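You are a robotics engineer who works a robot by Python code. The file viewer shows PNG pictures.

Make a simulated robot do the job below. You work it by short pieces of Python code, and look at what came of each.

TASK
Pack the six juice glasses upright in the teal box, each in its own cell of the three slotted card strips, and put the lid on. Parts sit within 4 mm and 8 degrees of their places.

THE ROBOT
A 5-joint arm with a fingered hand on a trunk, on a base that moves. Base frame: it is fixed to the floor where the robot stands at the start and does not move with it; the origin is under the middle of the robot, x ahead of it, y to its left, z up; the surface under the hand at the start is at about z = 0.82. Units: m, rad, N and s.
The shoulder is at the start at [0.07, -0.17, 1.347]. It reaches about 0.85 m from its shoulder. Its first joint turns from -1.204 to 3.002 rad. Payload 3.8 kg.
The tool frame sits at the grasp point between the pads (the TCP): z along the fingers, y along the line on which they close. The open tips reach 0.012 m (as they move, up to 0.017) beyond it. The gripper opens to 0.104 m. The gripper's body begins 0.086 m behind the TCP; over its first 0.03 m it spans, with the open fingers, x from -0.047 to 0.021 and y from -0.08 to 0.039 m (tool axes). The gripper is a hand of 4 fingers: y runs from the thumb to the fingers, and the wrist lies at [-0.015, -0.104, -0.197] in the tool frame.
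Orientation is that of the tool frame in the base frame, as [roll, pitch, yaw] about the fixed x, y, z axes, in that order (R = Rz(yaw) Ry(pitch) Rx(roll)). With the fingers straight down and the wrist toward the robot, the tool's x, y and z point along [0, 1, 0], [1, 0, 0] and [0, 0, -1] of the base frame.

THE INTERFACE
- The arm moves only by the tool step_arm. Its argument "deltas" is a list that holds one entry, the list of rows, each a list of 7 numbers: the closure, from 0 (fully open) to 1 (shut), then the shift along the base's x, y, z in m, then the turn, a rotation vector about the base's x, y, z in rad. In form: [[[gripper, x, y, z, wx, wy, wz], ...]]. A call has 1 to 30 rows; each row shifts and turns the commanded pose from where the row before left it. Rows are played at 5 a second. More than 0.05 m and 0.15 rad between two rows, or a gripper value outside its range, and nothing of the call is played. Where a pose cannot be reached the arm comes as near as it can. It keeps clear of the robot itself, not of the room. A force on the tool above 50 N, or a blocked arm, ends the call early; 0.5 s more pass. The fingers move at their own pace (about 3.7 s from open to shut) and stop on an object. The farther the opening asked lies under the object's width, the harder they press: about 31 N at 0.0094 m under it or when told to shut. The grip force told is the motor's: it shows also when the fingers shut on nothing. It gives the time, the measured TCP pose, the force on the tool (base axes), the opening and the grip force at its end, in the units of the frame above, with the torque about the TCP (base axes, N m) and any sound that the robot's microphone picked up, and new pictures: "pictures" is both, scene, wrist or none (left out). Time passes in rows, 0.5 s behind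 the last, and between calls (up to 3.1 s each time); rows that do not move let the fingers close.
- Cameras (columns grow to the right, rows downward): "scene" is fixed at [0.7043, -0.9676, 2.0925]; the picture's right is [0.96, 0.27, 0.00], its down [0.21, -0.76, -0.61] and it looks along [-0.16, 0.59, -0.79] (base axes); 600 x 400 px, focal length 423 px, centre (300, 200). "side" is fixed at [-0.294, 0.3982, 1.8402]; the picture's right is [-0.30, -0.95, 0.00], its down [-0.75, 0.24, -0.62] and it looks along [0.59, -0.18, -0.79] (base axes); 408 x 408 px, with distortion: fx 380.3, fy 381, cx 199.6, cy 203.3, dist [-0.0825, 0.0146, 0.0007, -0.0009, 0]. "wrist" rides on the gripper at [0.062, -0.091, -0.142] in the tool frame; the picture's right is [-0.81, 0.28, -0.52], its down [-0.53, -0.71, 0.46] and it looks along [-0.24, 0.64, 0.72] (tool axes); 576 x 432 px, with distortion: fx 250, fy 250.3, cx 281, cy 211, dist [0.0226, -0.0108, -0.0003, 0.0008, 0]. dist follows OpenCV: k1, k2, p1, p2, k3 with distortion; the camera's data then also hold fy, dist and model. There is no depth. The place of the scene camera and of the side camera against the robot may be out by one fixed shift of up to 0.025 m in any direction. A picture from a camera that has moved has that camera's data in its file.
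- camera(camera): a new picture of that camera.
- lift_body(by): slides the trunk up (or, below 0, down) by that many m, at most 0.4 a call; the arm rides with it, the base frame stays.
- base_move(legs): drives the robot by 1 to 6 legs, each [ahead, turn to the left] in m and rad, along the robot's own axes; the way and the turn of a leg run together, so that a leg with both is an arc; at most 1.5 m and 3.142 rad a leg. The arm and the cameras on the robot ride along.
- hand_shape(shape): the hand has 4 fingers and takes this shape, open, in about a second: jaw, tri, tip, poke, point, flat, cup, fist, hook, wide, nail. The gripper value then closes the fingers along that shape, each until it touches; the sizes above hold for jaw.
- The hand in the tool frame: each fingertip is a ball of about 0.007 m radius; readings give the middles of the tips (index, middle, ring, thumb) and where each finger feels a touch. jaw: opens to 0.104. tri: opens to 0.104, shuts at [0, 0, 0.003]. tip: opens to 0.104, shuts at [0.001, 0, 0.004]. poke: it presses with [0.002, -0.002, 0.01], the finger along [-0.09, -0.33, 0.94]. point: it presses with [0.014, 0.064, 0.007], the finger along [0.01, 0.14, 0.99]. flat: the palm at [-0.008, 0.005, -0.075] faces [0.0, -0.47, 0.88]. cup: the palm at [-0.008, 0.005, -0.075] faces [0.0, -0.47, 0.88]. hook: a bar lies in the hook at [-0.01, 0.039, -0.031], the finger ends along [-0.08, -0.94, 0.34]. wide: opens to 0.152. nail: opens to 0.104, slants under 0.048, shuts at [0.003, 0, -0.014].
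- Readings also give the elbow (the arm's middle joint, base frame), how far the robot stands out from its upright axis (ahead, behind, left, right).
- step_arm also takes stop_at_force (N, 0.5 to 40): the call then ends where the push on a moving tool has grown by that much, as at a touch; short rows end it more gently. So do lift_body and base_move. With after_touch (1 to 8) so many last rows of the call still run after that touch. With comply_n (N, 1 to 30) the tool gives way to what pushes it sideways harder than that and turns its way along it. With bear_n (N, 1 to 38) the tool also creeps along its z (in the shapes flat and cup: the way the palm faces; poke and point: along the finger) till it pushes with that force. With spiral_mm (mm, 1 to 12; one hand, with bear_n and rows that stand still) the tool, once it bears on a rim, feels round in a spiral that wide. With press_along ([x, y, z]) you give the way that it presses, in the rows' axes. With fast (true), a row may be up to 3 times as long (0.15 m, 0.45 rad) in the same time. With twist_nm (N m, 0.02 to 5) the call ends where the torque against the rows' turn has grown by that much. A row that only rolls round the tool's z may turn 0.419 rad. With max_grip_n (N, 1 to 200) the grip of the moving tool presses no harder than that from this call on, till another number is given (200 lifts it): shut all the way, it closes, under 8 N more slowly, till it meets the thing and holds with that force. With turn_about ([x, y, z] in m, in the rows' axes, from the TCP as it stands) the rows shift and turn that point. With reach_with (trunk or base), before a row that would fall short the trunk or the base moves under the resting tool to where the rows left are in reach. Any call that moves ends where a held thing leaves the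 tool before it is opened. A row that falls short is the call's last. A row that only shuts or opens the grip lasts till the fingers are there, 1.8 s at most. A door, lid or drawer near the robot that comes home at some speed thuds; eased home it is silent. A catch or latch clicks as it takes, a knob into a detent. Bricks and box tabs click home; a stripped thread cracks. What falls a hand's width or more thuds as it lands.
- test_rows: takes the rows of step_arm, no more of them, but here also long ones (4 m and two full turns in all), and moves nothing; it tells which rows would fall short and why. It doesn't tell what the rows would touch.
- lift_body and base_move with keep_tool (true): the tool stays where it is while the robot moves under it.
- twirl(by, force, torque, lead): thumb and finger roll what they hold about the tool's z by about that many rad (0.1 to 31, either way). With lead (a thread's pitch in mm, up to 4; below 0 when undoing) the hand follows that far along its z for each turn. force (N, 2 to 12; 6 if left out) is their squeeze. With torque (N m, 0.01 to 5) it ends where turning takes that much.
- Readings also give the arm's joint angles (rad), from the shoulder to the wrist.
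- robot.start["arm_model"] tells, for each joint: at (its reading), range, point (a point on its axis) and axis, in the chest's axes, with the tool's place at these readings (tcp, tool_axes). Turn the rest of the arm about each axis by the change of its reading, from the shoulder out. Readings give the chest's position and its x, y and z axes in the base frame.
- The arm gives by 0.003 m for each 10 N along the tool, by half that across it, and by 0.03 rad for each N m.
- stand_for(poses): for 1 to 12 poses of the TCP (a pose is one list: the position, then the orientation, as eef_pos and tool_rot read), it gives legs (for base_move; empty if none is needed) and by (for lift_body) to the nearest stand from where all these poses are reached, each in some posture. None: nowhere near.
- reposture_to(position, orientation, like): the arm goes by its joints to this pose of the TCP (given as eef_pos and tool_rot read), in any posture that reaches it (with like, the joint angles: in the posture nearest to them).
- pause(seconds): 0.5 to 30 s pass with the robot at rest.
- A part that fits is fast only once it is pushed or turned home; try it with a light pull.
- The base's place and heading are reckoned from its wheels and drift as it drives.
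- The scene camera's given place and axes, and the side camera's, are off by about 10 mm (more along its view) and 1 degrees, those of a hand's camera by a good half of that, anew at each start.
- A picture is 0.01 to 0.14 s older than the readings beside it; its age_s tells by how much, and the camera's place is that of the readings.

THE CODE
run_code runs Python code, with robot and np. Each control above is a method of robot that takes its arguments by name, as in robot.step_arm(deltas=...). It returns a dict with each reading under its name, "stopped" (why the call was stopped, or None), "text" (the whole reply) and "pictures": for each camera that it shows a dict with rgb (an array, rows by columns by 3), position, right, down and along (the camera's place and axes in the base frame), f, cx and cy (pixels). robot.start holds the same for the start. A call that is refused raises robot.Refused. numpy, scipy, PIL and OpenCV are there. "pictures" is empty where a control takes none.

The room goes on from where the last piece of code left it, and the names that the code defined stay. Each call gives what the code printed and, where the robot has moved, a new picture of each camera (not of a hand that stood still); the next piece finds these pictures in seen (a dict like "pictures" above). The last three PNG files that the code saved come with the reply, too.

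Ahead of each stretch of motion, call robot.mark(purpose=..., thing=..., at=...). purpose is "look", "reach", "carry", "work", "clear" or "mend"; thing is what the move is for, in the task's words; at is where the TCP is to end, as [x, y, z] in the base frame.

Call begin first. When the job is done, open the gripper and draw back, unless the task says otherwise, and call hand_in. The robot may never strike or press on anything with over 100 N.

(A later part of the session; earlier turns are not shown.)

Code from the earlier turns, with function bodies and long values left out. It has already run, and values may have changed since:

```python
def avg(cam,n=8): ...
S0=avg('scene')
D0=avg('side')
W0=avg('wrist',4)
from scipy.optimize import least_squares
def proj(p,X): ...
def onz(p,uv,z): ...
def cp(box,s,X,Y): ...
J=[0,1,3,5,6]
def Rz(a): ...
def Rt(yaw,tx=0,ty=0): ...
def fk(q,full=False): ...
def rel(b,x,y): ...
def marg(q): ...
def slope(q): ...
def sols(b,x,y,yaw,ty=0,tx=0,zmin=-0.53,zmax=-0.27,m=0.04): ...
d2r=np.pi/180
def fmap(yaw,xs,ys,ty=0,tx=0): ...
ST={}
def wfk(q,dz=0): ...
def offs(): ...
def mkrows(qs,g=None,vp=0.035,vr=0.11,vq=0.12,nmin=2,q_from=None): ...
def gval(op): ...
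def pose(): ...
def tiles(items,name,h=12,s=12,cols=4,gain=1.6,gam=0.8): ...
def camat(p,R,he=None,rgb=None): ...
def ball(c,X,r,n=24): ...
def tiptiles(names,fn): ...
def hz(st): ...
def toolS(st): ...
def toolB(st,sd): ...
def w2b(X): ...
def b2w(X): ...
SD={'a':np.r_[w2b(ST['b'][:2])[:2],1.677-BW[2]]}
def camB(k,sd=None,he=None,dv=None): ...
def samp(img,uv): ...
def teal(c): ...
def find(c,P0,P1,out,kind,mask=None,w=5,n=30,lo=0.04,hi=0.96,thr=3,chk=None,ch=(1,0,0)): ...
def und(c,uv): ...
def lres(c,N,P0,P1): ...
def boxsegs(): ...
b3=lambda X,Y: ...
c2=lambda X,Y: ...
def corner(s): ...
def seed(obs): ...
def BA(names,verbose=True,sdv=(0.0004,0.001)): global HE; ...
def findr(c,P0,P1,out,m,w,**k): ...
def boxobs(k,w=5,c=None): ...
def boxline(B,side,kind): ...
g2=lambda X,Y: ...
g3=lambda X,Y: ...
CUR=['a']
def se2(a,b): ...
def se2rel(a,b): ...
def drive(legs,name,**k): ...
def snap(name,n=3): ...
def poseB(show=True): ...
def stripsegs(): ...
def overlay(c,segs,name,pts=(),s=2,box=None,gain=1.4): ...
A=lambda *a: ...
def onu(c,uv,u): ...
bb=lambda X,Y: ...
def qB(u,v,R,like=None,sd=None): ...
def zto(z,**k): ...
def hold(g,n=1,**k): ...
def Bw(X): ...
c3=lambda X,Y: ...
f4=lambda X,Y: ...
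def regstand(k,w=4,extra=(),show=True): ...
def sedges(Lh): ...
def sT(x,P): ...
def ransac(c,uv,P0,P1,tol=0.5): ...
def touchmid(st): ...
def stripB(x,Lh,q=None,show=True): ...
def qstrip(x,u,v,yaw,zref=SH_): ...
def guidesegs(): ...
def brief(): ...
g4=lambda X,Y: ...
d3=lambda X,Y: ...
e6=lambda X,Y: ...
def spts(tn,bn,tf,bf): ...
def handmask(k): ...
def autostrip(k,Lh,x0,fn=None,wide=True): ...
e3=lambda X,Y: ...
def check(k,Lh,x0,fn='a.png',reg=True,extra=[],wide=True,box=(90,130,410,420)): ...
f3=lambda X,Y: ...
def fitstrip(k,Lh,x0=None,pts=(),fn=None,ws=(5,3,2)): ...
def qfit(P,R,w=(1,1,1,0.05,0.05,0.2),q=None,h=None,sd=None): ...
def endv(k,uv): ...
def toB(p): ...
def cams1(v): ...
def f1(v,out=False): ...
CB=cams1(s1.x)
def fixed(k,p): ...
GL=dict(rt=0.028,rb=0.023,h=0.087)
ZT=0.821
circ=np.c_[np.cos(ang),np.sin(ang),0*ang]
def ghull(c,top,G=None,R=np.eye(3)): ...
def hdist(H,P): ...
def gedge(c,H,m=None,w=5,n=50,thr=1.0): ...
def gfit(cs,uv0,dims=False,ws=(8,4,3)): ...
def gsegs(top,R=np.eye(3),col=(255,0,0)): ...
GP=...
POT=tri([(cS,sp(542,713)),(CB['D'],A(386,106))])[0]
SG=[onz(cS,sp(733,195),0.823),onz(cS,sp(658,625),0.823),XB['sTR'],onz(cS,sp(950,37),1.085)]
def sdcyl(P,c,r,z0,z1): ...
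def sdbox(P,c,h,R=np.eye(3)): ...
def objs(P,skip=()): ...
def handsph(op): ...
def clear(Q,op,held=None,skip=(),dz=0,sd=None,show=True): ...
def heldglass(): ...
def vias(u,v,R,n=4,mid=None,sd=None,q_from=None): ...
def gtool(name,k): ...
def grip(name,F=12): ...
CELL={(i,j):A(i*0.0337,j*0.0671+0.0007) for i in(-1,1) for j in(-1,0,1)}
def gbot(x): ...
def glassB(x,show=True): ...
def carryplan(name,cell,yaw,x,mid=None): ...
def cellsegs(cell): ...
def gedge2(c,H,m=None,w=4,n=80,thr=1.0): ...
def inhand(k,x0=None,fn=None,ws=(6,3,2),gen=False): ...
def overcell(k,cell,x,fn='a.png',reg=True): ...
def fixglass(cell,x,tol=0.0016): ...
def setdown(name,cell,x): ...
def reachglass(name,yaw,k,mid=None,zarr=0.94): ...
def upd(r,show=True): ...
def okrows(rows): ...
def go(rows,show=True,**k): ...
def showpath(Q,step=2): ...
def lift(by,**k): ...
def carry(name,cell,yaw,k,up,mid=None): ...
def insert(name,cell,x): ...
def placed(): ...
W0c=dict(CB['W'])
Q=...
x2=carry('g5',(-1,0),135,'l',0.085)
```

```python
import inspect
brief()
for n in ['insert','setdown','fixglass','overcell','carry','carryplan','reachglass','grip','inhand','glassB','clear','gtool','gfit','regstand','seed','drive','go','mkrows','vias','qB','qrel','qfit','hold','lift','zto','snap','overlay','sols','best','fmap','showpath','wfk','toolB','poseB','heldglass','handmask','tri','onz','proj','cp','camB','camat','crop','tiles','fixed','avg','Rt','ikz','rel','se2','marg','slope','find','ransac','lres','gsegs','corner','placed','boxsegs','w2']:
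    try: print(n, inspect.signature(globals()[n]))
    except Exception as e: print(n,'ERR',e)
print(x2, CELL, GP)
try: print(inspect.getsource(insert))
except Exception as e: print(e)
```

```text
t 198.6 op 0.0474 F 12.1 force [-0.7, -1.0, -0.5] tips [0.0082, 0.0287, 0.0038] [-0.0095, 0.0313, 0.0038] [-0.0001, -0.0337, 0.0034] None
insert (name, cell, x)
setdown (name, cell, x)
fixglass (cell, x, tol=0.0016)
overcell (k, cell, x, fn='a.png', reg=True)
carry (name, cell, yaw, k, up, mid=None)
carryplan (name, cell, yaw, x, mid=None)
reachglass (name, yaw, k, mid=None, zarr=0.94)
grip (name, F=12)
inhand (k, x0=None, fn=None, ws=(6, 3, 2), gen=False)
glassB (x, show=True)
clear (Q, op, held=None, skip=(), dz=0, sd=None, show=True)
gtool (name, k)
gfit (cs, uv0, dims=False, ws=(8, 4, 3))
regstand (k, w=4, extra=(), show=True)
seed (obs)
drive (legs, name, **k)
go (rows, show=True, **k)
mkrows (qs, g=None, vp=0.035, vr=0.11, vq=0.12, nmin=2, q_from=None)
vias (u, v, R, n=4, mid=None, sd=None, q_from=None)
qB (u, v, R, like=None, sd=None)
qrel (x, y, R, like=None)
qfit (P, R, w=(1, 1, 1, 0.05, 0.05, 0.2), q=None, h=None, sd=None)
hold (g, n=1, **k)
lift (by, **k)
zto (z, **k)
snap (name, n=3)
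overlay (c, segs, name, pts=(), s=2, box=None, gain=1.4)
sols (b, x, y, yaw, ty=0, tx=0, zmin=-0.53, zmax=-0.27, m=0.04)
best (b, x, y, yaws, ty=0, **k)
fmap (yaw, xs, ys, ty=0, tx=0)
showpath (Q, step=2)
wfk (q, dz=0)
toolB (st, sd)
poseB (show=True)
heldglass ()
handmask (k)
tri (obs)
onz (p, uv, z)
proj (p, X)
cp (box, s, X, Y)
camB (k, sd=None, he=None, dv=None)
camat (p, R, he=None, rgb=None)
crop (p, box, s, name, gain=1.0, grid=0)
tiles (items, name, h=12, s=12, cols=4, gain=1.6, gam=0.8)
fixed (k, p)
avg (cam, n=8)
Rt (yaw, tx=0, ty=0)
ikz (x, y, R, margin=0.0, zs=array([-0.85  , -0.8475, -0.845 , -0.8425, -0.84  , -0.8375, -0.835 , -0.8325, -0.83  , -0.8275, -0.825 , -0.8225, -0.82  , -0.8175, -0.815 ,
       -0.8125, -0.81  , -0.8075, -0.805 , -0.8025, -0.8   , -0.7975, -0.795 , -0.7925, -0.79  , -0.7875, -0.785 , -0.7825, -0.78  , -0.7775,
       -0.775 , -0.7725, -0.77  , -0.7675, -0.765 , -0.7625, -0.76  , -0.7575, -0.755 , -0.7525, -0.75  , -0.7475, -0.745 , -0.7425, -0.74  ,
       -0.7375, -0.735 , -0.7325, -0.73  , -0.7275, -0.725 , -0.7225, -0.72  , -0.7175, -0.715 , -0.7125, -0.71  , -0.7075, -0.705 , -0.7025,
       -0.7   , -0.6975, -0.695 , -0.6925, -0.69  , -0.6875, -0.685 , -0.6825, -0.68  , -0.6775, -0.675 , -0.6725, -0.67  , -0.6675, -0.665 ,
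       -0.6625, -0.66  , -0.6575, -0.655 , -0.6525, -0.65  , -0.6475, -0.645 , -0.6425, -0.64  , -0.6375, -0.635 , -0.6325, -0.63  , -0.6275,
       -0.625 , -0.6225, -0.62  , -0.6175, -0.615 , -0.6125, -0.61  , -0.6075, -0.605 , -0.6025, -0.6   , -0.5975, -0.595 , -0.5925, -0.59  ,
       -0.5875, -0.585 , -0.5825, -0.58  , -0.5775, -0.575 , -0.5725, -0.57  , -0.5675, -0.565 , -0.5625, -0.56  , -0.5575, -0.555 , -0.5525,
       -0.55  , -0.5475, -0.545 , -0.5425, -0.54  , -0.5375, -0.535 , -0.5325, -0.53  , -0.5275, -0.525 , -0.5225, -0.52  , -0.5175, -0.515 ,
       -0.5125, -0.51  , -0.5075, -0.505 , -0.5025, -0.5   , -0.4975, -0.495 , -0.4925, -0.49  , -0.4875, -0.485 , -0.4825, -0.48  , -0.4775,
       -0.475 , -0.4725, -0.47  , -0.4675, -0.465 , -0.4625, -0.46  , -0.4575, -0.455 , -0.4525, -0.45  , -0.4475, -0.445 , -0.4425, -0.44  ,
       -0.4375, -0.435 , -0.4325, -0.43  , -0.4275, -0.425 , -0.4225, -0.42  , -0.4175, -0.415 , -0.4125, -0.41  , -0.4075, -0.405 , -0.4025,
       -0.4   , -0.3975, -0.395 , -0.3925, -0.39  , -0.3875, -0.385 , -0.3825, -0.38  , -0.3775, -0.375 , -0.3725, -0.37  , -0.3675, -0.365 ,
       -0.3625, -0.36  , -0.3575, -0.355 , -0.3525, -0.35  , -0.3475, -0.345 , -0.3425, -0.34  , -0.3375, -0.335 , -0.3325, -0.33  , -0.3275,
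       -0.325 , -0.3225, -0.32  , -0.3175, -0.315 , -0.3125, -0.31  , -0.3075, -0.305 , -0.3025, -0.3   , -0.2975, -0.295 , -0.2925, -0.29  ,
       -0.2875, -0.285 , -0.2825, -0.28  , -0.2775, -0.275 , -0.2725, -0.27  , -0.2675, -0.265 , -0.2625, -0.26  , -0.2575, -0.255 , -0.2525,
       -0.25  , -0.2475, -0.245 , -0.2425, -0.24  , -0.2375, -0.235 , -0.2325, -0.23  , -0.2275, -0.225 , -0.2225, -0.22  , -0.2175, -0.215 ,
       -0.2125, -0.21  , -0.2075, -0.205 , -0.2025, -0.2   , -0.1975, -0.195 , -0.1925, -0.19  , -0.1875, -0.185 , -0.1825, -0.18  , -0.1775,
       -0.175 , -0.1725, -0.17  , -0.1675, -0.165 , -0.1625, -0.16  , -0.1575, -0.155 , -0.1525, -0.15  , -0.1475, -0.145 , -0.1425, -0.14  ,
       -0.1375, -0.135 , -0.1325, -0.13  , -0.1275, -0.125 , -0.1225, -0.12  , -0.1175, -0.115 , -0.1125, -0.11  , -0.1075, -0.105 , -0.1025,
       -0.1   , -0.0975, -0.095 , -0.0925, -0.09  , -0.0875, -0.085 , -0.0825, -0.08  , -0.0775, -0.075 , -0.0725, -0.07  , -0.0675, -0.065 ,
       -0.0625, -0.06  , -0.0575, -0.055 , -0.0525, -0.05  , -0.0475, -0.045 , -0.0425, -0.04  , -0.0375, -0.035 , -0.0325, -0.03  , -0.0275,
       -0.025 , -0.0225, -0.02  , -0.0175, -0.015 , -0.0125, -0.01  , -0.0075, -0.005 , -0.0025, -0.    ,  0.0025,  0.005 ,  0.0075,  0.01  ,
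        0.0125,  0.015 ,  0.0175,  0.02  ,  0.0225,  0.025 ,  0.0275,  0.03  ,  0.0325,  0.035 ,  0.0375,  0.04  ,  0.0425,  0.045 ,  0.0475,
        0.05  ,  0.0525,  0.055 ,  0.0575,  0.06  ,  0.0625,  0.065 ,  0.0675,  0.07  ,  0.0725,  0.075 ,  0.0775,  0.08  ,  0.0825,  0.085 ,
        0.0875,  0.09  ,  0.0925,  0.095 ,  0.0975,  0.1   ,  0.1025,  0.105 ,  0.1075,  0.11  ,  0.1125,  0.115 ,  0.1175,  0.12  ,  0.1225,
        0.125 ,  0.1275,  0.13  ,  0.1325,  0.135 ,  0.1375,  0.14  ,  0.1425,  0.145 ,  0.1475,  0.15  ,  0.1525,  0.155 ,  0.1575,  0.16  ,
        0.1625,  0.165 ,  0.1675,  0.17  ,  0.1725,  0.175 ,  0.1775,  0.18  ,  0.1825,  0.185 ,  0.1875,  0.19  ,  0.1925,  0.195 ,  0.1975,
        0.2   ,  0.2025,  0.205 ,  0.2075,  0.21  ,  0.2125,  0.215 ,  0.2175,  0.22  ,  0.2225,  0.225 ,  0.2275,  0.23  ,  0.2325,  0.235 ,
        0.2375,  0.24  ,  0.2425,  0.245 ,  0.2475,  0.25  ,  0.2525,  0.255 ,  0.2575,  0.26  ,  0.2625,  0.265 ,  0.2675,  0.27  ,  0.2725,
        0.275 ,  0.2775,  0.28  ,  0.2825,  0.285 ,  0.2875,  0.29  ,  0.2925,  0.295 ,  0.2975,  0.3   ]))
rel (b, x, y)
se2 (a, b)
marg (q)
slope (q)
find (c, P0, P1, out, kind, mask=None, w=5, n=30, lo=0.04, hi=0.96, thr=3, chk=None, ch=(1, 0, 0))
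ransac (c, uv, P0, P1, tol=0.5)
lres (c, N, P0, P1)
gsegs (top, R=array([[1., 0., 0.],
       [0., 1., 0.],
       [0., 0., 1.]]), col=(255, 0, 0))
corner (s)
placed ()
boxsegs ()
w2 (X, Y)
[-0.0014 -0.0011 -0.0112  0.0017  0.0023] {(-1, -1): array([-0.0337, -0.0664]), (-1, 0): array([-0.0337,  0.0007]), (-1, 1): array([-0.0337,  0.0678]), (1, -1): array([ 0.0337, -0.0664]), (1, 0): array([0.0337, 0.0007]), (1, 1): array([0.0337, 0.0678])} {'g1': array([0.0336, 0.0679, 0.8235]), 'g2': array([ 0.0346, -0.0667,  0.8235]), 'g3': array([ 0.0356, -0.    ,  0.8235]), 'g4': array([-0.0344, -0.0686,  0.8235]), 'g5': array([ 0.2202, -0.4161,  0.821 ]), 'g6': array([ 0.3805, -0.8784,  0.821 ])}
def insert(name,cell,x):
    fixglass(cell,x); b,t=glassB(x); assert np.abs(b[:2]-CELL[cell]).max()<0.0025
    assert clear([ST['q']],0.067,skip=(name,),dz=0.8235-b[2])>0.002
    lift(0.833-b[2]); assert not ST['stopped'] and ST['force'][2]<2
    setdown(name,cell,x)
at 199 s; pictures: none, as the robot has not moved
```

```python
robot.mark(purpose="carry",thing="juice glass",at=Bw([CELL[(-1,0)][0],CELL[(-1,0)][1],0.9]))
insert('g5',(-1,0),x2)
brief()
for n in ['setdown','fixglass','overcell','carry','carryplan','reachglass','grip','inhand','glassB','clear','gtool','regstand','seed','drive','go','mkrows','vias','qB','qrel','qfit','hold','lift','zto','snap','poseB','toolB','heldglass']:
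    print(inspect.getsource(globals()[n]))
```

```text
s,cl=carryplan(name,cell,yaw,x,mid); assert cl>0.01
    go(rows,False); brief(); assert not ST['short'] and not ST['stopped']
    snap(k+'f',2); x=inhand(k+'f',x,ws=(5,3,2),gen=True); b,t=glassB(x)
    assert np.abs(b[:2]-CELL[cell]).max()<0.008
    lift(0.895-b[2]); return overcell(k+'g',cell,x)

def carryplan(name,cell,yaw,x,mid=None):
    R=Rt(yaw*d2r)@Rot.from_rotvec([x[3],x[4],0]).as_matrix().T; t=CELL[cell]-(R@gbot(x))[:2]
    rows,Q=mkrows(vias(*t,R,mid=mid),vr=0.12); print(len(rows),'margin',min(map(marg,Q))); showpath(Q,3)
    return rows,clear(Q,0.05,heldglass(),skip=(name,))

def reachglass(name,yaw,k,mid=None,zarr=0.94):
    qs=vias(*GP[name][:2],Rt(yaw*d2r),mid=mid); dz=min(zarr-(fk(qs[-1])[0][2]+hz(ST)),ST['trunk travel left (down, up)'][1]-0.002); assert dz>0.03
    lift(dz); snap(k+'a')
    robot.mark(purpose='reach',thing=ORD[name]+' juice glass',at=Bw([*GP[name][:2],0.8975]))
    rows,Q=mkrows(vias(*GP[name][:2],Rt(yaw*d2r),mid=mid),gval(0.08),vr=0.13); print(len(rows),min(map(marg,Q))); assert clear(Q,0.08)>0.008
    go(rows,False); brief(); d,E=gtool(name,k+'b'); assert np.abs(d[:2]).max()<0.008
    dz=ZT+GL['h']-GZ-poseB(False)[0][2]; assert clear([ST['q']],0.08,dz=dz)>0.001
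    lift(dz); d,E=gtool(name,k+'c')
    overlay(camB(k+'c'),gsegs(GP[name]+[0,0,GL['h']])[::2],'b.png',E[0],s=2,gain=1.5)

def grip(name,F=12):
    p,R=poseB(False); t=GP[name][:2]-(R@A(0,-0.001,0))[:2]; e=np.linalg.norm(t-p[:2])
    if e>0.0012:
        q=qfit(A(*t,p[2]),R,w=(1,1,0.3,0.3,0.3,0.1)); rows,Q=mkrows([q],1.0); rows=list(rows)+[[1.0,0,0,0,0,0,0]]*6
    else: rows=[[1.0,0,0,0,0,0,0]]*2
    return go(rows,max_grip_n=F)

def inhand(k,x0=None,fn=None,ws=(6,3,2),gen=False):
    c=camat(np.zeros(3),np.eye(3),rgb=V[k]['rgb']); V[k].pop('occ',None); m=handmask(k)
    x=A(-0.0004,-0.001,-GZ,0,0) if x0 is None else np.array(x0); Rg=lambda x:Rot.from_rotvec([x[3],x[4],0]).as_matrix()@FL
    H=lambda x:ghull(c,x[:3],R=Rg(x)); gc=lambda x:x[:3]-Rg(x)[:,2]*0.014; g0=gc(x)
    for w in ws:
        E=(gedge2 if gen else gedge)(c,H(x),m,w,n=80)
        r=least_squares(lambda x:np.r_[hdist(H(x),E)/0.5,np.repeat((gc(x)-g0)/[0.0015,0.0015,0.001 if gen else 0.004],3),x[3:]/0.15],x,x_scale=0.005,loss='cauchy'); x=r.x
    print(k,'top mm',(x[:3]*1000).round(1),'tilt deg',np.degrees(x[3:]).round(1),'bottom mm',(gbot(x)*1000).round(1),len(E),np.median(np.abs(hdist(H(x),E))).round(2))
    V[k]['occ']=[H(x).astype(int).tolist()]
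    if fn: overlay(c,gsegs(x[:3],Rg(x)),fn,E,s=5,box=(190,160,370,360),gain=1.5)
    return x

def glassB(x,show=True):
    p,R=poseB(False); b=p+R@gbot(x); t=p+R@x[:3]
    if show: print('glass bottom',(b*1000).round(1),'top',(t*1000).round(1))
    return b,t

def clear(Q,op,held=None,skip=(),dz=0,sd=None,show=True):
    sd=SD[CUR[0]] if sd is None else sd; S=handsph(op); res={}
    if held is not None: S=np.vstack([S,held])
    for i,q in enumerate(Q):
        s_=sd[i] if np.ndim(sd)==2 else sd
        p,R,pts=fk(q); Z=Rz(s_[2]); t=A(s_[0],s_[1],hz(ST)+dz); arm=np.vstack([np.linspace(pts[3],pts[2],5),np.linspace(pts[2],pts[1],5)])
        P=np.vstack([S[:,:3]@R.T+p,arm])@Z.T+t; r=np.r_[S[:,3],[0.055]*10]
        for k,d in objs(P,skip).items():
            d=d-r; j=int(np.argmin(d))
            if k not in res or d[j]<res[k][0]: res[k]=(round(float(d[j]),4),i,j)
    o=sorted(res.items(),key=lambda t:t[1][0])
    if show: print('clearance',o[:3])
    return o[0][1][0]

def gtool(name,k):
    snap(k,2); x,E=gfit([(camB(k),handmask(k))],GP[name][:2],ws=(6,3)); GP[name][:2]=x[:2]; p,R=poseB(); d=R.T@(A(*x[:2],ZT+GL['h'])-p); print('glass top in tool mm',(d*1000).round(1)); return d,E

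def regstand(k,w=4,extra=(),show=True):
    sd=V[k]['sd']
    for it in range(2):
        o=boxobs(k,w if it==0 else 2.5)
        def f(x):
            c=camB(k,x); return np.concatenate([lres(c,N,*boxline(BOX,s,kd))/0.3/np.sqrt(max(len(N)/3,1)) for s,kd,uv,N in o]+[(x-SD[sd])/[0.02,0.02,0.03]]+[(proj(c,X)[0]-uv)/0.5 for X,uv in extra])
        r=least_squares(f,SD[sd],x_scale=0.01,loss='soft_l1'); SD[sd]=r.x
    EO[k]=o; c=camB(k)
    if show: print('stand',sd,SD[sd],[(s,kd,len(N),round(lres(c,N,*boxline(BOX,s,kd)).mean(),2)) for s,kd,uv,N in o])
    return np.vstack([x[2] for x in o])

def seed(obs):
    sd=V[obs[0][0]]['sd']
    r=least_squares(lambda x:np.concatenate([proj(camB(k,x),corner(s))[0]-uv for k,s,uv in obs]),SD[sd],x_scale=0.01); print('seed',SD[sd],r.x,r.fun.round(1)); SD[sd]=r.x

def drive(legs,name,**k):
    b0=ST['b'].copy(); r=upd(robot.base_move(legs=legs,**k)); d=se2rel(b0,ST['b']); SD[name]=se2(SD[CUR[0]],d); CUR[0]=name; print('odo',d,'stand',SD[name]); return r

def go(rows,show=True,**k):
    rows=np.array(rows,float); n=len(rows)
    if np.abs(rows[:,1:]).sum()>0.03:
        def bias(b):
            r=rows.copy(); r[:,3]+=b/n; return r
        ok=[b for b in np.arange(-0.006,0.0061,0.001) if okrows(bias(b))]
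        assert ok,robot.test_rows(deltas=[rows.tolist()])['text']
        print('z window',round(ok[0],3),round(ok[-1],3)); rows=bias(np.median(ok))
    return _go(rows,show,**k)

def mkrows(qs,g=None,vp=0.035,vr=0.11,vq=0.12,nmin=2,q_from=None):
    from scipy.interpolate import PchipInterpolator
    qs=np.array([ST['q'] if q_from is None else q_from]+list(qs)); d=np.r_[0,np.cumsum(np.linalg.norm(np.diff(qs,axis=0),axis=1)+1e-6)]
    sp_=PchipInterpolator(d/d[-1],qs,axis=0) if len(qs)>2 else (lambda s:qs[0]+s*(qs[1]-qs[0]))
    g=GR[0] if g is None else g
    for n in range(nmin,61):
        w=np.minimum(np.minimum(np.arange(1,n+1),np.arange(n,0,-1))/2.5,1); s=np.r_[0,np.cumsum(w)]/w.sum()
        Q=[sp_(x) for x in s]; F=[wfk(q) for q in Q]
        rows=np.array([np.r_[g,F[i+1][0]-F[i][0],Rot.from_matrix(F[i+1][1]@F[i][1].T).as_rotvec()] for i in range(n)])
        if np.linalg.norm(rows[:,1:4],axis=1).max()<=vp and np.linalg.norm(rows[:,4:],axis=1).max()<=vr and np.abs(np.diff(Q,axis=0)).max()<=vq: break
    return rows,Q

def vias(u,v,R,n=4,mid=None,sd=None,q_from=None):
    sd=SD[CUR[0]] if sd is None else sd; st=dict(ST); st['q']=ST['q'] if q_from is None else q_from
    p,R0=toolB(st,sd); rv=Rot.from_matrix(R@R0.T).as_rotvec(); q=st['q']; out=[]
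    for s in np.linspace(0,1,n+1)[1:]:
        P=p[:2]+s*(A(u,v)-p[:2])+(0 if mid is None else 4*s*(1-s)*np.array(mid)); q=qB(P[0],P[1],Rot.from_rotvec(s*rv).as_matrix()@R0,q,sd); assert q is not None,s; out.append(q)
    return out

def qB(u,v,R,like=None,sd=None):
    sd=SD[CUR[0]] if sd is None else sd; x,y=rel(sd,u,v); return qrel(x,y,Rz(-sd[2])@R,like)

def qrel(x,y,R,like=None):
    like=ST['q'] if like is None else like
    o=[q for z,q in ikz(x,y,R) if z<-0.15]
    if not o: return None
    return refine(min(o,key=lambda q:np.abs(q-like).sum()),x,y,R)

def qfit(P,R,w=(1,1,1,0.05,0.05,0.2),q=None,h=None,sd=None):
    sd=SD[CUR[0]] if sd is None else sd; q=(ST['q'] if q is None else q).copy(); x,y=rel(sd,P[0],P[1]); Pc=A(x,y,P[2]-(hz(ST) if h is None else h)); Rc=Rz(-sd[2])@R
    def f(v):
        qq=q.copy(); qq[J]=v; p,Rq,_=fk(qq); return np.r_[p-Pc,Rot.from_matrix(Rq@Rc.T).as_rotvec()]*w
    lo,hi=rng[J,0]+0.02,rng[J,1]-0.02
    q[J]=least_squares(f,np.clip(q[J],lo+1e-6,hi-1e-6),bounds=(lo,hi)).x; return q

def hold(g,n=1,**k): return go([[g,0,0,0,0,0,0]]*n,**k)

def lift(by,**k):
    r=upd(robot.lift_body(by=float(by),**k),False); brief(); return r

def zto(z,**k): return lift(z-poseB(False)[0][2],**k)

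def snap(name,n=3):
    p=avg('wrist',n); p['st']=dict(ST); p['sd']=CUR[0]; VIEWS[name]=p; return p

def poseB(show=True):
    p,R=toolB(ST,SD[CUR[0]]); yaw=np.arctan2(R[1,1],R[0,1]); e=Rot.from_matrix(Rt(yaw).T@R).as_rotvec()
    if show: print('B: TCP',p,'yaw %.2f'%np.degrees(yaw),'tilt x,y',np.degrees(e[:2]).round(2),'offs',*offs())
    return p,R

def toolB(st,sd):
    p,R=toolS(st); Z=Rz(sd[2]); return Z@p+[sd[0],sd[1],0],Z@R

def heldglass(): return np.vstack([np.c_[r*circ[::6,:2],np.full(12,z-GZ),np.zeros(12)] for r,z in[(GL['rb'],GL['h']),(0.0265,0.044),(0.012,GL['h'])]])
at 204 s; pictures: scene, wrist, side
```

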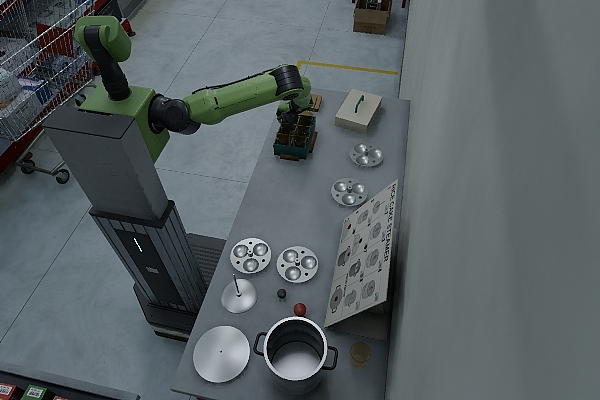

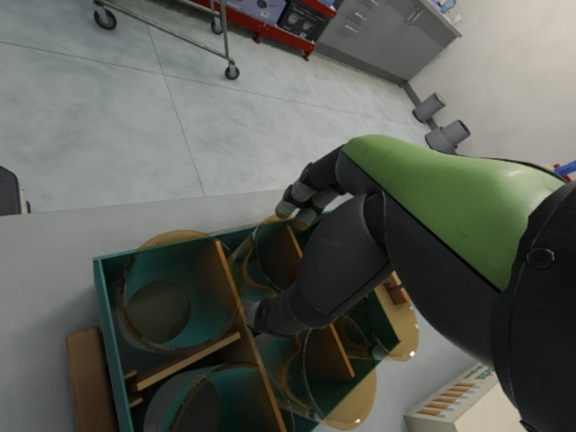

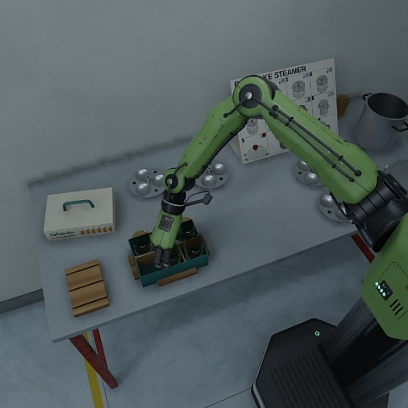

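```python
brief(); poseB(); print(GP['g5'], ST['q'], hz(ST), ST['trunk travel left (down, up)'])
```

```text
t 203.6 op 0.0677 F 0.0 force [-0.6, 0.6, 0.5] tips [0.0091, 0.04, 0.0036] [-0.0096, 0.0415, 0.0037] [0.0001, -0.0421, 0.0027] None
B: TCP [-0.0353  0.0002  0.8987] yaw 134.64 tilt x,y [ 0.01 -0.2 ] offs [-0.0009 -0.0003  0.0013] [ 0.0009  0.0002 -0.0002]
[-0.033   0.0019  0.8235] [-0.843  2.037  0.     1.644  0.     0.426  1.407] 1.2265 [-0.679, 0.261]
at 204 s; pictures: none, as the robot has not moved
```

```python
for yaw in (45,77.4,90):
    print('yaw',yaw); fmap(yaw,np.arange(0.30,0.56,0.025),np.arange(-0.24,-0.62,-0.03))
print(SD[CUR[0]],POT,SG)
print({k:v for k,v in ST.items() if 'stand' in k or 'out' in k})
```

```text
yaw 45
yaw 45           -0.24        -0.27        -0.30        -0.33        -0.36        -0.39        -0.42        -0.45        -0.48        -0.51        -0.54        -0.57        -0.60
    0.30 A38/1.2/0.15 A41/1.0/0.14 A43/0.8/0.12 A44/0.7/0.11 A45/0.6/0.10 A46/0.6/0.09 A46/0.6/0.09 A46/0.6/0.09 A45/0.6/0.09 A44/0.7/0.09 A43/0.8/0.10 A41/1.0/0.10 A39/1.2/0.11
    0.33 A37/1.2/0.17 A39/1.0/0.18 A41/0.9/0.16 A43/0.8/0.14 A44/0.7/0.13 A44/0.7/0.12 A44/0.6/0.12 A44/0.7/0.12 A44/0.7/0.12 A43/0.8/0.12 A41/0.9/0.12 A39/1.1/0.13 A37/1.3/0.14
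    0.35 A35/1.2/0.20 A37/1.1/0.23 A39/0.9/0.20 A41/0.8/0.18 A42/0.8/0.17 A42/0.7/0.16 A43/0.7/0.15 A43/0.7/0.15 A42/0.8/0.14 A41/0.9/0.14 A39/1.0/0.15 A37/1.2/0.15 A35/1.5/0.16
    0.38 A33/1.3/0.23 A35/1.1/0.28 A37/1.0/0.24 A39/0.9/0.22 A40/0.8/0.20 A41/0.8/0.19 A41/0.8/0.18 A41/0.8/0.17 A40/0.9/0.17 A39/1.0/0.17 A37/1.1/0.17 A35/1.4/0.18 A32/1.8/0.19
    0.40 A30/1.5/0.27 A33/1.2/0.33 A35/1.1/0.29 A37/1.0/0.26 A38/0.9/0.24 A38/0.9/0.22 A39/0.9/0.21 A38/0.9/0.21 A38/1.0/0.20 A37/1.1/0.20 A35/1.3/0.20 A32/1.6/0.21 A28/2.2/0.22
    0.43 A28/1.7/0.32 A31/1.4/0.38 A33/1.2/0.33 A34/1.1/0.30 A35/1.1/0.28 A36/1.0/0.26 A36/1.0/0.25 A36/1.1/0.24 A35/1.2/0.23 A34/1.3/0.23 A32/1.5/0.23 A29/1.9/0.24 A24/3.0/0.25
    0.45 A24/2.2/0.24 A28/1.7/0.34 A30/1.4/0.39 A32/1.3/0.35 A33/1.2/0.32 A33/1.2/0.30 A33/1.2/0.28 A33/1.3/0.27 A32/1.4/0.27 A31/1.6/0.26 A28/1.9/0.27 A24/2.6/0.28       --    
    0.48       --     A24/2.2/0.26 A26/1.8/0.33 A28/1.5/0.40 A30/1.4/0.36 A30/1.4/0.34 A30/1.4/0.32 A30/1.5/0.31 A29/1.7/0.30 A27/2.0/0.30 A24/2.6/0.31       --           --    
    0.50       --           --     A22/2.4/0.25 A24/2.0/0.32 A26/1.8/0.37 A26/1.8/0.39 A26/1.8/0.37 A26/1.9/0.36 A24/2.2/0.35 A21/2.9/0.35       --           --           --    
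    0.53       --           --           --           --     A20/2.6/0.29 A21/2.5/0.33 A21/2.6/0.36 A20/2.9/0.38       --           --           --           --           --    
    0.55       --           --           --           --           --           --           --           --           --           --           --           --           --    
yaw 77.4
yaw 77.4           -0.24        -0.27        -0.30        -0.33        -0.36        -0.39        -0.42        -0.45        -0.48        -0.51        -0.54        -0.57        -0.60
    0.30 A38/1.1/0.13 A40/0.9/0.08 A42/0.8/0.05 A43/0.7/0.02 A44/0.6/0.00       --           --           --           --           --           --           --           --    
    0.33 A36/1.2/0.19 A38/1.0/0.14 A40/0.9/0.10 A41/0.8/0.07 A42/0.7/0.04 A42/0.7/0.02 A42/0.7/0.01       --           --           --           --           --           --    
    0.35 A34/1.4/0.26 A36/1.2/0.19 A38/1.0/0.15 A39/0.9/0.11 A40/0.8/0.09 A40/0.8/0.07 A40/0.8/0.05 A40/0.9/0.04 A39/1.0/0.03 A37/1.1/0.02 A35/1.4/0.02 A32/1.8/0.02 A27/2.8/0.03
    0.38 A31/1.7/0.34 A34/1.4/0.26 A36/1.2/0.20 A37/1.0/0.16 A38/1.0/0.13 A38/1.0/0.11 A38/1.0/0.09 A37/1.0/0.08 A36/1.1/0.07 A35/1.3/0.06 A32/1.6/0.06 A28/2.2/0.06 A22/4.9/0.09
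    0.40 A27/2.3/0.28 A31/1.7/0.33 A33/1.4/0.27 A34/1.3/0.22 A35/1.2/0.18 A36/1.1/0.16 A35/1.2/0.14 A35/1.2/0.12 A34/1.4/0.11 A32/1.6/0.10 A29/2.1/0.11 A24/3.3/0.12       --    
    0.43 A22/3.9/0.21 A26/2.3/0.28 A29/1.8/0.34 A31/1.6/0.28 A32/1.4/0.24 A32/1.4/0.21 A32/1.4/0.19 A31/1.5/0.17 A30/1.7/0.16 A28/2.1/0.16 A24/3.0/0.16       --           --    
    0.45       --     A20/4.4/0.21 A24/2.6/0.28 A27/2.1/0.32 A28/1.9/0.31 A28/1.8/0.27 A28/1.8/0.25 A27/2.0/0.23 A25/2.4/0.22 A22/3.3/0.22       --           --           --    
    0.48       --           --           --     A20/3.7/0.25 A22/2.9/0.30 A23/2.7/0.33 A23/2.8/0.32 A21/3.2/0.31       --           --           --           --           --    
    0.50       --           --           --           --           --           --           --           --           --           --           --           --           --    
    0.53       --           --           --           --           --           --           --           --           --           --           --           --           --    
    0.55       --           --           --           --           --           --           --           --           --           --           --           --           --    
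yaw 90
yaw 90           -0.24        -0.27        -0.30        -0.33        -0.36        -0.39        -0.42        -0.45        -0.48        -0.51        -0.54        -0.57        -0.60
    0.30 A38/1.2/0.11 A40/0.9/0.05 A42/0.8/0.01       --           --           --           --           --           --           --           --           --           --    
    0.33 A36/1.3/0.18 A38/1.1/0.11 A40/0.9/0.06 A41/0.8/0.02       --           --           --           --           --           --           --           --           --    
    0.35 A33/1.6/0.25 A36/1.3/0.17 A38/1.1/0.12 A39/1.0/0.07 A40/0.9/0.04 A40/0.9/0.01       --           --           --           --           --           --           --    
    0.38 A30/2.1/0.25 A33/1.6/0.25 A35/1.3/0.18 A36/1.1/0.13 A37/1.1/0.09 A38/1.0/0.06 A38/1.0/0.04 A37/1.1/0.02 A36/1.2/0.00       --           --           --           --    
    0.40 A25/3.2/0.20 A29/2.0/0.26 A32/1.6/0.25 A34/1.4/0.19 A35/1.3/0.15 A35/1.2/0.11 A35/1.3/0.08 A34/1.3/0.06 A33/1.5/0.05 A31/1.8/0.04 A27/2.4/0.03 A21/5.1/0.05       --    
    0.43       --     A24/3.2/0.21 A28/2.2/0.26 A30/1.8/0.26 A31/1.6/0.21 A31/1.6/0.17 A31/1.6/0.14 A30/1.7/0.12 A29/1.9/0.10 A26/2.5/0.09 A21/4.3/0.10       --           --    
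    0.45       --           --     A21/4.1/0.20 A25/2.7/0.25 A26/2.3/0.28 A27/2.1/0.24 A27/2.1/0.21 A26/2.4/0.18 A23/2.9/0.17       --           --           --           --    
    0.48       --           --           --           --           --     A20/3.9/0.25 A20/4.0/0.27       --           --           --           --           --           --    
    0.50       --           --           --           --           --           --           --           --           --           --           --           --           --    
    0.53       --           --           --           --           --           --           --           --           --           --           --           --           --    
    0.55       --           --           --           --           --           --           --           --           --           --           --           --           --    
[-0.4383 -0.4526  1.5552] [ 0.21   -0.9282  0.9778] [array([ 0.2636, -0.3728,  0.823 ]), array([ 0.2672, -0.7915,  0.823 ]), array([ 0.4177, -0.799 ,  1.085 ]), array([ 0.4182, -0.3796,  1.085 ])]
{'stands out': [0.521, 0.272, 0.309, 0.554], "joints allow a turn about the tool's z of": [0.0, 0.0], 'out of reach, approached as far as the arm can': "row 10 (row 10: the arm can't take that pose from this posture; short by 0.01 m and 0.0 rad)"}
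at 204 s; pictures: none, as the robot has not moved
```

```python
import time
def arc(s,d,th):
    return se2(s,A(d,0,0) if abs(th)<1e-9 else A(d*np.sin(th)/th,d*(1-np.cos(th))/th,th))
t0=time.time(); s0=SD[CUR[0]].copy(); g=GP['g6']
def gopts(s,yaws):
    o=[]
    for yw in yaws:
        for z,q in sols(s,g[0],g[1],yw*d2r,zmin=-0.5,zmax=-0.22,m=0.03):
            cl=clear([q],0.08,skip=('g6',),dz=0.8975-z-hz(ST),sd=s,show=False)
            o.append((round(slope(q),1),yw,round(z,3),round(marg(q),2),cl,q[J].round(2).tolist()))
    return sorted(o)
for d in (-0.15,-0.2,-0.25,-0.3):
    for th in (-40,-25,-10,0,10):
        s=arc(s0,d,th*d2r); o=gopts(s,range(-60,91,15))
        print(d,th,s.round(3),np.round(rel(s,*g[:2]),3),o[:2])
print(time.time()-t0)
```

```text
-0.15 -40 [-0.491 -0.59   0.857] [ 0.352 -0.847] []
-0.15 -25 [-0.473 -0.597  1.119] [ 0.12 -0.89] []
-0.15 -10 [-0.454 -0.602  1.381] [-0.114 -0.871] []
-0.15 0 [-0.441 -0.603  1.555] [-0.263 -0.825] []
-0.15 10 [-0.428 -0.602  1.73 ] [-0.401 -0.754] []
-0.2 -40 [-0.508 -0.636  0.857] [ 0.398 -0.831] []
-0.2 -25 [-0.484 -0.646  1.119] [ 0.168 -0.88 ] []
-0.2 -10 [-0.459 -0.651  1.381] [-0.064 -0.867] []
-0.2 0 [-0.441 -0.653  1.555] [-0.213 -0.825] []
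-0.2 10 [-0.424 -0.652  1.73 ] [-0.351 -0.759] []
-0.25 -40 [-0.526 -0.681  0.857] [ 0.444 -0.814] []
-0.25 -25 [-0.496 -0.694  1.119] [ 0.217 -0.869] []
-0.25 -10 [-0.464 -0.701  1.381] [-0.015 -0.863] [(np.float64(7.6), 15, np.float64(-0.247), np.float64(0.04), 0.0066, [2.05, 1.81, 0.08, -1.06, -0.84])]
-0.25 0 [-0.442 -0.703  1.555] [-0.163 -0.825] []
-0.25 10 [-0.42  -0.702  1.73 ] [-0.301 -0.763] [(np.float64(5.0), 0, np.float64(-0.327), np.float64(0.19), 0.0121, [2.08, 2.24, 0.23, -0.94, -0.68])]
-0.3 -40 [-0.543 -0.727  0.857] [ 0.49  -0.797] []
-0.3 -25 [-0.507 -0.742  1.119] [ 0.265 -0.858] [(np.float64(12.1), -45, np.float64(-0.25), np.float64(0.16), -0.0019, [1.07, 1.22, 0.2, -1.12, 0.84])]
-0.3 -10 [-0.469 -0.751  1.381] [ 0.035 -0.858] [(np.float64(3.6), 15, np.float64(-0.338), np.float64(0.06), 0.0065, [-1.09, 1.33, 0.29, 0.69, 2.31])]
-0.3 0 [-0.443 -0.753  1.555] [-0.113 -0.825] []
-0.3 10 [-0.417 -0.751  1.73 ] [-0.252 -0.767] [(np.float64(2.9), 0, np.float64(-0.413), np.float64(0.08), 0.0125, [-1.08, 0.91, 0.13, 0.58, 2.47]), (np.float64(4.6), 15, np.float64(-0.351), np.float64(0.29), 0.0067, [2.24, 2.21, 0.33, -1.06, -0.97])]
0.11428189277648926
at 204 s; pictures: none, as the robot has not moved
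```

```python
def fo(o): return [(float(a),b,float(c),float(d),e,f) for a,b,c,d,e,f in o]
for u in (-0.33,-0.29,-0.25):
    for v in (-0.45,-0.52,-0.6):
        for h in (20,35,50,65):
            s=A(u,v,h*d2r); o=[x for x in gopts(s,range(-45,91,15)) if x[4]>0.015 and x[5][0]<0.5]
            print(u,v,h,np.round(rel(s,*g[:2]),3),fo(o[:2]))
```

```text
-0.33 -0.45 20 [ 0.521 -0.646] []
-0.33 -0.45 35 [ 0.336 -0.758] []
-0.33 -0.45 50 [ 0.129 -0.82 ] []
-0.33 -0.45 65 [-0.088 -0.825] [(2.4, -15, -0.409, 0.07, 0.018, [-1.08, 1.12, 0.34, 0.51, 2.35])]
-0.33 -0.52 20 [ 0.545 -0.58 ] []
-0.33 -0.52 35 [ 0.376 -0.701] []
-0.33 -0.52 50 [ 0.182 -0.775] []
-0.33 -0.52 65 [-0.025 -0.795] [(1.4, -15, -0.472, 0.05, 0.018, [-1.1, 1.15, 0.69, 0.17, 2.39])]
-0.33 -0.6 20 [ 0.572 -0.505] []
-0.33 -0.6 35 [ 0.422 -0.636] [(2.4, 60, -0.273, 0.26, 0.0163, [-0.89, 1.86, 0.86, 0.98, 1.52])]
-0.33 -0.6 50 [ 0.243 -0.723] [(2.1, 60, -0.354, 0.21, 0.0163, [-0.94, 1.51, 0.62, 1.06, 1.37]), (4.6, 75, -0.275, 0.19, 0.023, [-0.96, 1.61, 0.4, 1.43, 1.26])]
-0.33 -0.6 65 [ 0.048 -0.762] [(6.2, 60, -0.326, 0.05, 0.0163, [-0.91, 1.28, 0.08, 1.43, 1.35])]
-0.29 -0.45 20 [ 0.484 -0.632] []
-0.29 -0.45 35 [ 0.304 -0.736] []
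-0.29 -0.45 50 [ 0.103 -0.789] [(1.2, -15, -0.46, 0.07, 0.018, [-1.08, 1.3, 0.84, 0.13, 2.29])]
-0.29 -0.45 65 [-0.105 -0.789] [(1.8, -15, -0.473, 0.2, 0.018, [-0.96, 1.01, 0.37, 0.42, 2.2])]
-0.29 -0.52 20 [ 0.507 -0.566] []
-0.29 -0.52 35 [ 0.344 -0.678] [(2.5, 60, -0.299, 0.22, 0.0163, [-0.93, 1.72, 0.71, 1.12, 1.37])]
-0.29 -0.52 50 [ 0.156 -0.744] [(3.2, 60, -0.336, 0.2, 0.0163, [-0.95, 1.42, 0.37, 1.31, 1.28])]
-0.29 -0.52 65 [-0.041 -0.759] []
-0.29 -0.6 20 [ 0.535 -0.491] []
-0.29 -0.6 35 [ 0.39  -0.613] [(1.5, 60, -0.346, 0.23, 0.0163, [-0.92, 1.76, 1.03, 0.8, 1.41]), (2.0, 75, -0.302, 0.22, 0.023, [-0.94, 1.83, 0.89, 1.09, 1.26])]
-0.29 -0.6 50 [ 0.218 -0.693] [(1.4, 60, -0.417, 0.2, 0.0163, [-0.95, 1.41, 0.77, 0.91, 1.27]), (1.9, 75, -0.371, 0.16, 0.0231, [-0.99, 1.49, 0.65, 1.18, 1.13])]
-0.29 -0.6 65 [ 0.031 -0.725] [(2.2, 60, -0.428, 0.25, 0.0164, [-0.9, 1.14, 0.32, 1.19, 1.21]), (3.9, 75, -0.356, 0.15, 0.0231, [-0.97, 1.24, 0.18, 1.5, 1.09])]
-0.25 -0.45 20 [ 0.446 -0.618] []
-0.25 -0.45 35 [ 0.271 -0.713] [(0.8, -15, -0.451, 0.03, 0.018, [-1.12, 1.57, 1.19, -0.1, 2.33]), (3.4, 60, -0.289, 0.2, 0.0163, [-0.95, 1.63, 0.5, 1.33, 1.28])]
-0.25 -0.45 50 [ 0.077 -0.758] []
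-0.25 -0.45 65 [-0.122 -0.752] []
-0.25 -0.52 20 [ 0.47  -0.552] [(2.3, 60, -0.255, 0.3, 0.0162, [-0.85, 2.0, 1.04, 0.97, 1.45])]
-0.25 -0.52 35 [ 0.311 -0.655] [(1.5, 60, -0.368, 0.19, 0.0163, [-0.96, 1.62, 0.87, 0.96, 1.26]), (2.1, 75, -0.322, 0.16, 0.023, [-0.99, 1.7, 0.74, 1.24, 1.12])]
-0.25 -0.52 50 [ 0.131 -0.713] [(1.8, 60, -0.41, 0.19, 0.0163, [-0.96, 1.31, 0.55, 1.13, 1.17]), (2.7, 75, -0.351, 0.13, 0.0231, [-1.02, 1.4, 0.41, 1.42, 1.04])]
-0.25 -0.52 65 [-0.058 -0.723] []
-0.25 -0.6 20 [ 0.497 -0.477] [(1.9, 60, -0.268, 0.34, 0.0162, [-0.82, 2.07, 1.31, 0.72, 1.53])]
-0.25 -0.6 35 [ 0.357 -0.59 ] [(1.1, 60, -0.396, 0.2, 0.0163, [-0.95, 1.66, 1.16, 0.67, 1.31]), (1.3, 75, -0.366, 0.18, 0.023, [-0.98, 1.74, 1.05, 0.92, 1.16])]
-0.25 -0.6 50 [ 0.192 -0.662] [(1.1, 60, -0.462, 0.19, 0.0164, [-0.96, 1.32, 0.88, 0.8, 1.18]), (1.3, 75, -0.426, 0.14, 0.0231, [-1.02, 1.4, 0.8, 1.03, 1.04])]
-0.25 -0.6 65 [ 0.014 -0.689] [(1.5, 60, -0.486, 0.26, 0.0164, [-0.9, 1.04, 0.44, 1.07, 1.11]), (1.9, 75, -0.437, 0.17, 0.0231, [-0.98, 1.13, 0.4, 1.29, 0.98])]
at 204 s; pictures: none, as the robot has not moved
```

```python
s=A(-0.29,-0.42,42*d2r)
for yw in range(-30,76,10):
    for z,q in sols(s,g[0],g[1],yw*d2r,zmin=-0.5,zmax=-0.22,m=0.03):
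        if q[0]>0.5: continue
        print(yw,round(z,3),round(slope(q),1),round(marg(q),2),q[J].round(2),end=' '); clear([q],0.08,skip=('g6',),dz=0.8975-z-hz(ST),sd=s)
pS=fixed('S',avg('scene',8)); pD=fixed('D',avg('side',8))
def cylsegs(c,r,z,col=(0,255,0)):
    P=np.c_[c[0]+r*circ[::3,0],c[1]+r*circ[::3,1],np.full(len(circ[::3]),z)]; return [(P[i],P[(i+1)%len(P)],col) for i in range(len(P))]
```

```text
-10 -0.424 1.3 0.08 [-1.07  1.44  0.84  0.23  2.22] clearance [('pot', (0.0167, 0, 9)), ('wall', (0.0173, 0, 5)), ('sign', (0.0474, 0, 12))]
0 -0.414 1.5 0.16 [-0.99  1.41  0.74  0.41  2.02] clearance [('pot', (0.0124, 0, 9)), ('wall', (0.0143, 0, 5)), ('sign', (0.0523, 0, 12))]
10 -0.394 1.8 0.2 [-0.95  1.41  0.64  0.61  1.86] clearance [('pot', (0.0078, 0, 8)), ('wall', (0.0134, 0, 5)), ('sign', (0.0565, 0, 11))]
20 -0.363 2.3 0.22 [-0.93  1.43  0.52  0.82  1.74] clearance [('pot', (0.0063, 0, 8)), ('wall', (0.0146, 0, 5)), ('sign', (0.0532, 0, 11))]
30 -0.311 3.9 0.23 [-0.92  1.48  0.36  1.09  1.65] clearance [('pot', (0.0075, 0, 9)), ('wall', (0.0177, 0, 5)), ('sign', (0.0497, 0, 11))]
at 204 s; pictures: none, as the robot has not moved
```

```python
def rect(c,hx,hy,z,col=(0,255,255),yaw=0):
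    P=np.array([A(c[0],c[1],z)+Rz(yaw)@A(sx*hx,sy*hy,0) for sx,sy in((1,1),(-1,1),(-1,-1),(1,-1))]); return [(P[i],P[(i+1)%4],col) for i in range(4)]
sg=gsegs(g+[0,0,GL['h']])[::2]+cylsegs(POT,0.085,POT[2])[::2]+rect(POT,0.115,0.035,POT[2]-0.025)+[(A(0.47,-1.1,ZT),A(0.47,-0.5,ZT),(255,255,0))]+[(SG[i],SG[(i+1)%4],(255,0,255)) for i in range(4)]
overlay(pS,sg,'a.png',s=5,box=(160,240,420,400),gain=1.8)
overlay(pD,sg,'b.png',s=7,box=(290,50,408,180),gain=1.8)
```

```text
at 204 s; pictures: a.png, b.png
```

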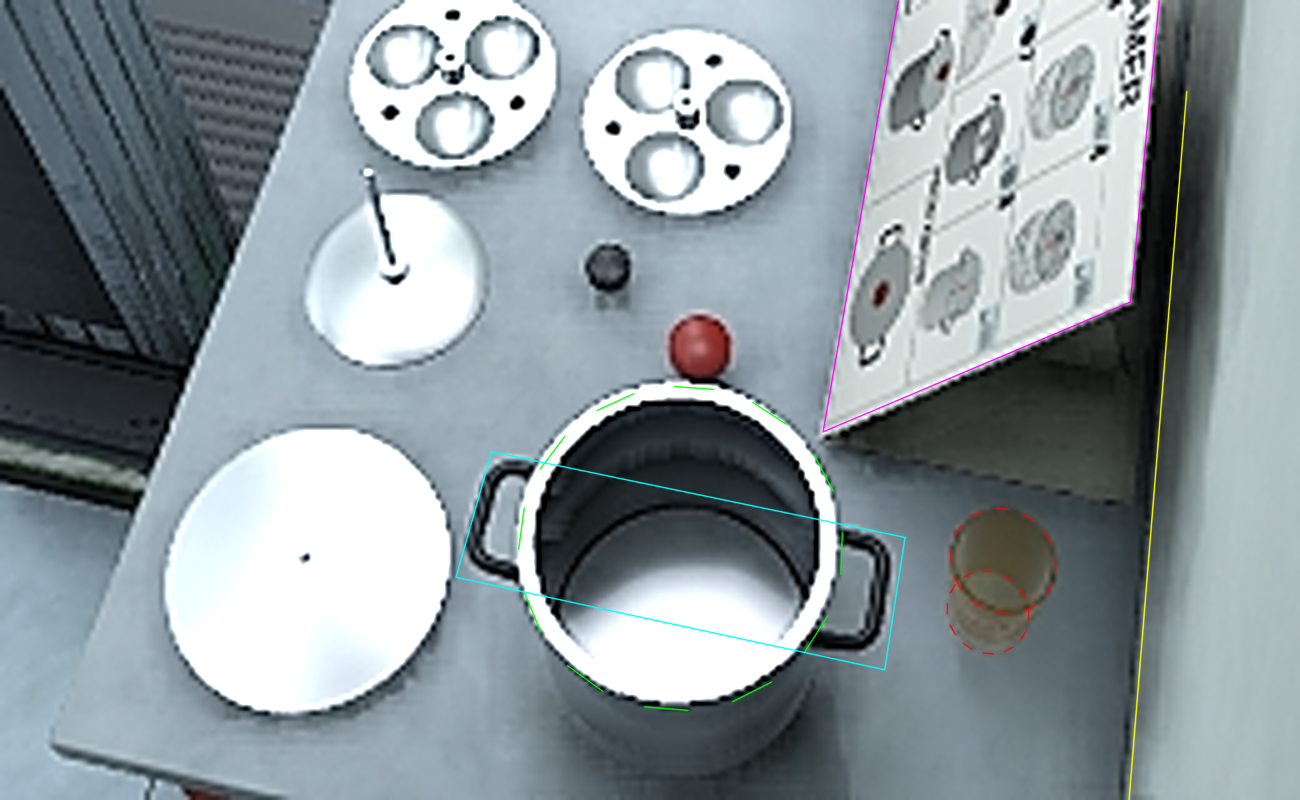

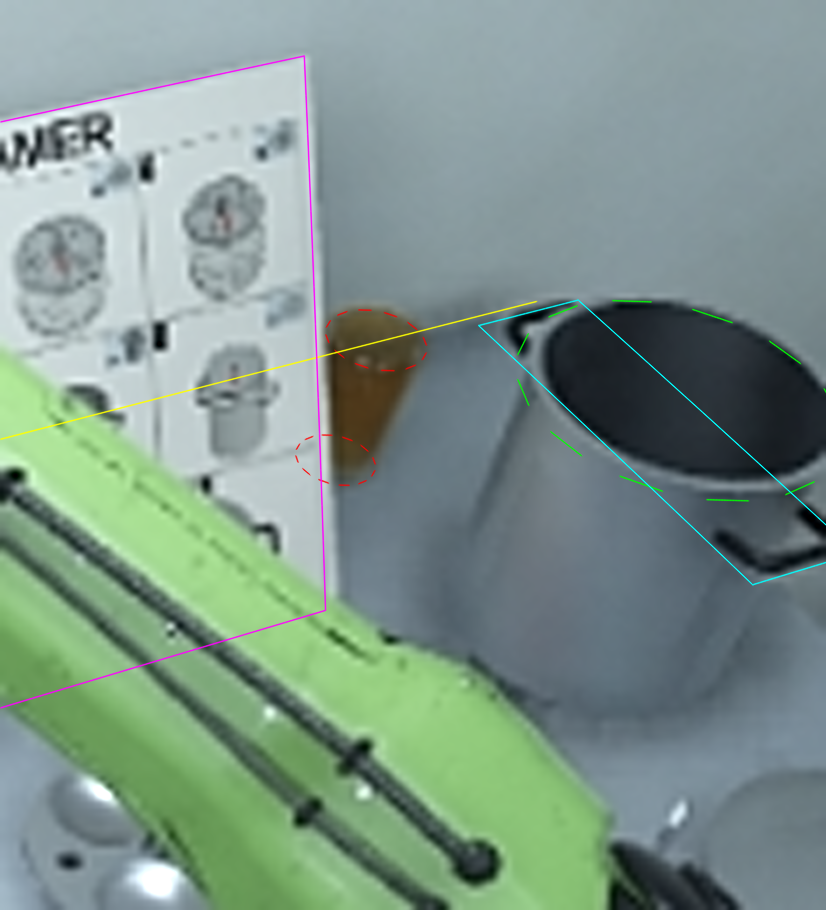

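```python
bS=(160,240,420,400); bD=(290,50,408,180)
rimS=[cp(bS,5,*p) for p in[(519,545),(838,545),(678,380),(678,706)]]; rimD=[cp(bD,7,*p) for p in[(529,362),(740,489),(640,466),(640,298),(760,328)]]
def rimres(x):
    P=np.c_[x[0]+x[3]*np.cos(np.linspace(0,6.283,720)),x[1]+x[3]*np.sin(np.linspace(0,6.283,720)),np.full(720,x[2])]
    return [np.linalg.norm(proj(c,P)-np.ravel(uv),axis=1).min() for c,L in((pS,rimS),(pD,rimD)) for uv in L]
r=least_squares(rimres,[*POT,0.085],x_scale=0.01,diff_step=1e-3); print(r.x,r.fun.round(2))
for z in(0.95,0.965): print(z,[onz(pS,cp(bS,5,*p),z).round(3) for p in[(891,560),(884,630),(850,531),(830,650)]])
print({k:v.round(3) for k,v in SD.items()})
print('table edge',[onz(pS,cp(bS,5,*p),ZT).round(3) for p in[(335,0),(52,742)]])
sd=SD[CUR[0]]
def colsegs(sd,zs=(0.3,0.82),hx=0.06,hy=0.12,xc=-0.11):
    c=se2(sd,A(xc,0,0)); return sum([rect(c,hx,hy,z,(255,0,0),sd[2]) for z in zs],[])
sg=colsegs(sd)+cylsegs(sd,0.28,0.1)[::2]+[(A(-0.12,-1.1,ZT),A(-0.12,0.4,ZT),(255,255,0))]
overlay(pS,sg,'a.png',s=3,box=(0,0,400,400),gain=1.8)
overlay(pD,sg,'b.png',s=3,gain=1.8)
```

```text
[ 0.2088 -0.9287  0.9844  0.0834] [0.29 0.16 0.83 0.52 0.51 0.1  0.56 0.76 0.42]
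0.95 [array([ 0.32 , -0.906,  0.95 ]), array([ 0.322, -0.943,  0.95 ]), array([ 0.296, -0.895,  0.95 ]), array([ 0.296, -0.959,  0.95 ])]
0.965 [array([ 0.32 , -0.911,  0.965]), array([ 0.322, -0.948,  0.965]), array([ 0.296, -0.9  ,  0.965]), array([ 0.296, -0.963,  0.965])]
{'a': array([-0.434, -0.371,  1.576]), 'b': array([-0.434, -0.162,  1.565]), 'c': array([-0.436, -0.424,  1.559]), 'd': array([-0.43 , -0.165,  1.559]), 'e': array([-0.436, -0.383,  1.557]), 'f': array([-0.432, -0.172,  1.559]), 'g': array([-0.438, -0.453,  1.555])}
table edge [array([-0.129, -0.548,  0.821]), array([-0.128, -1.06 ,  0.821])]
at 204 s; pictures: a.png, b.png
```

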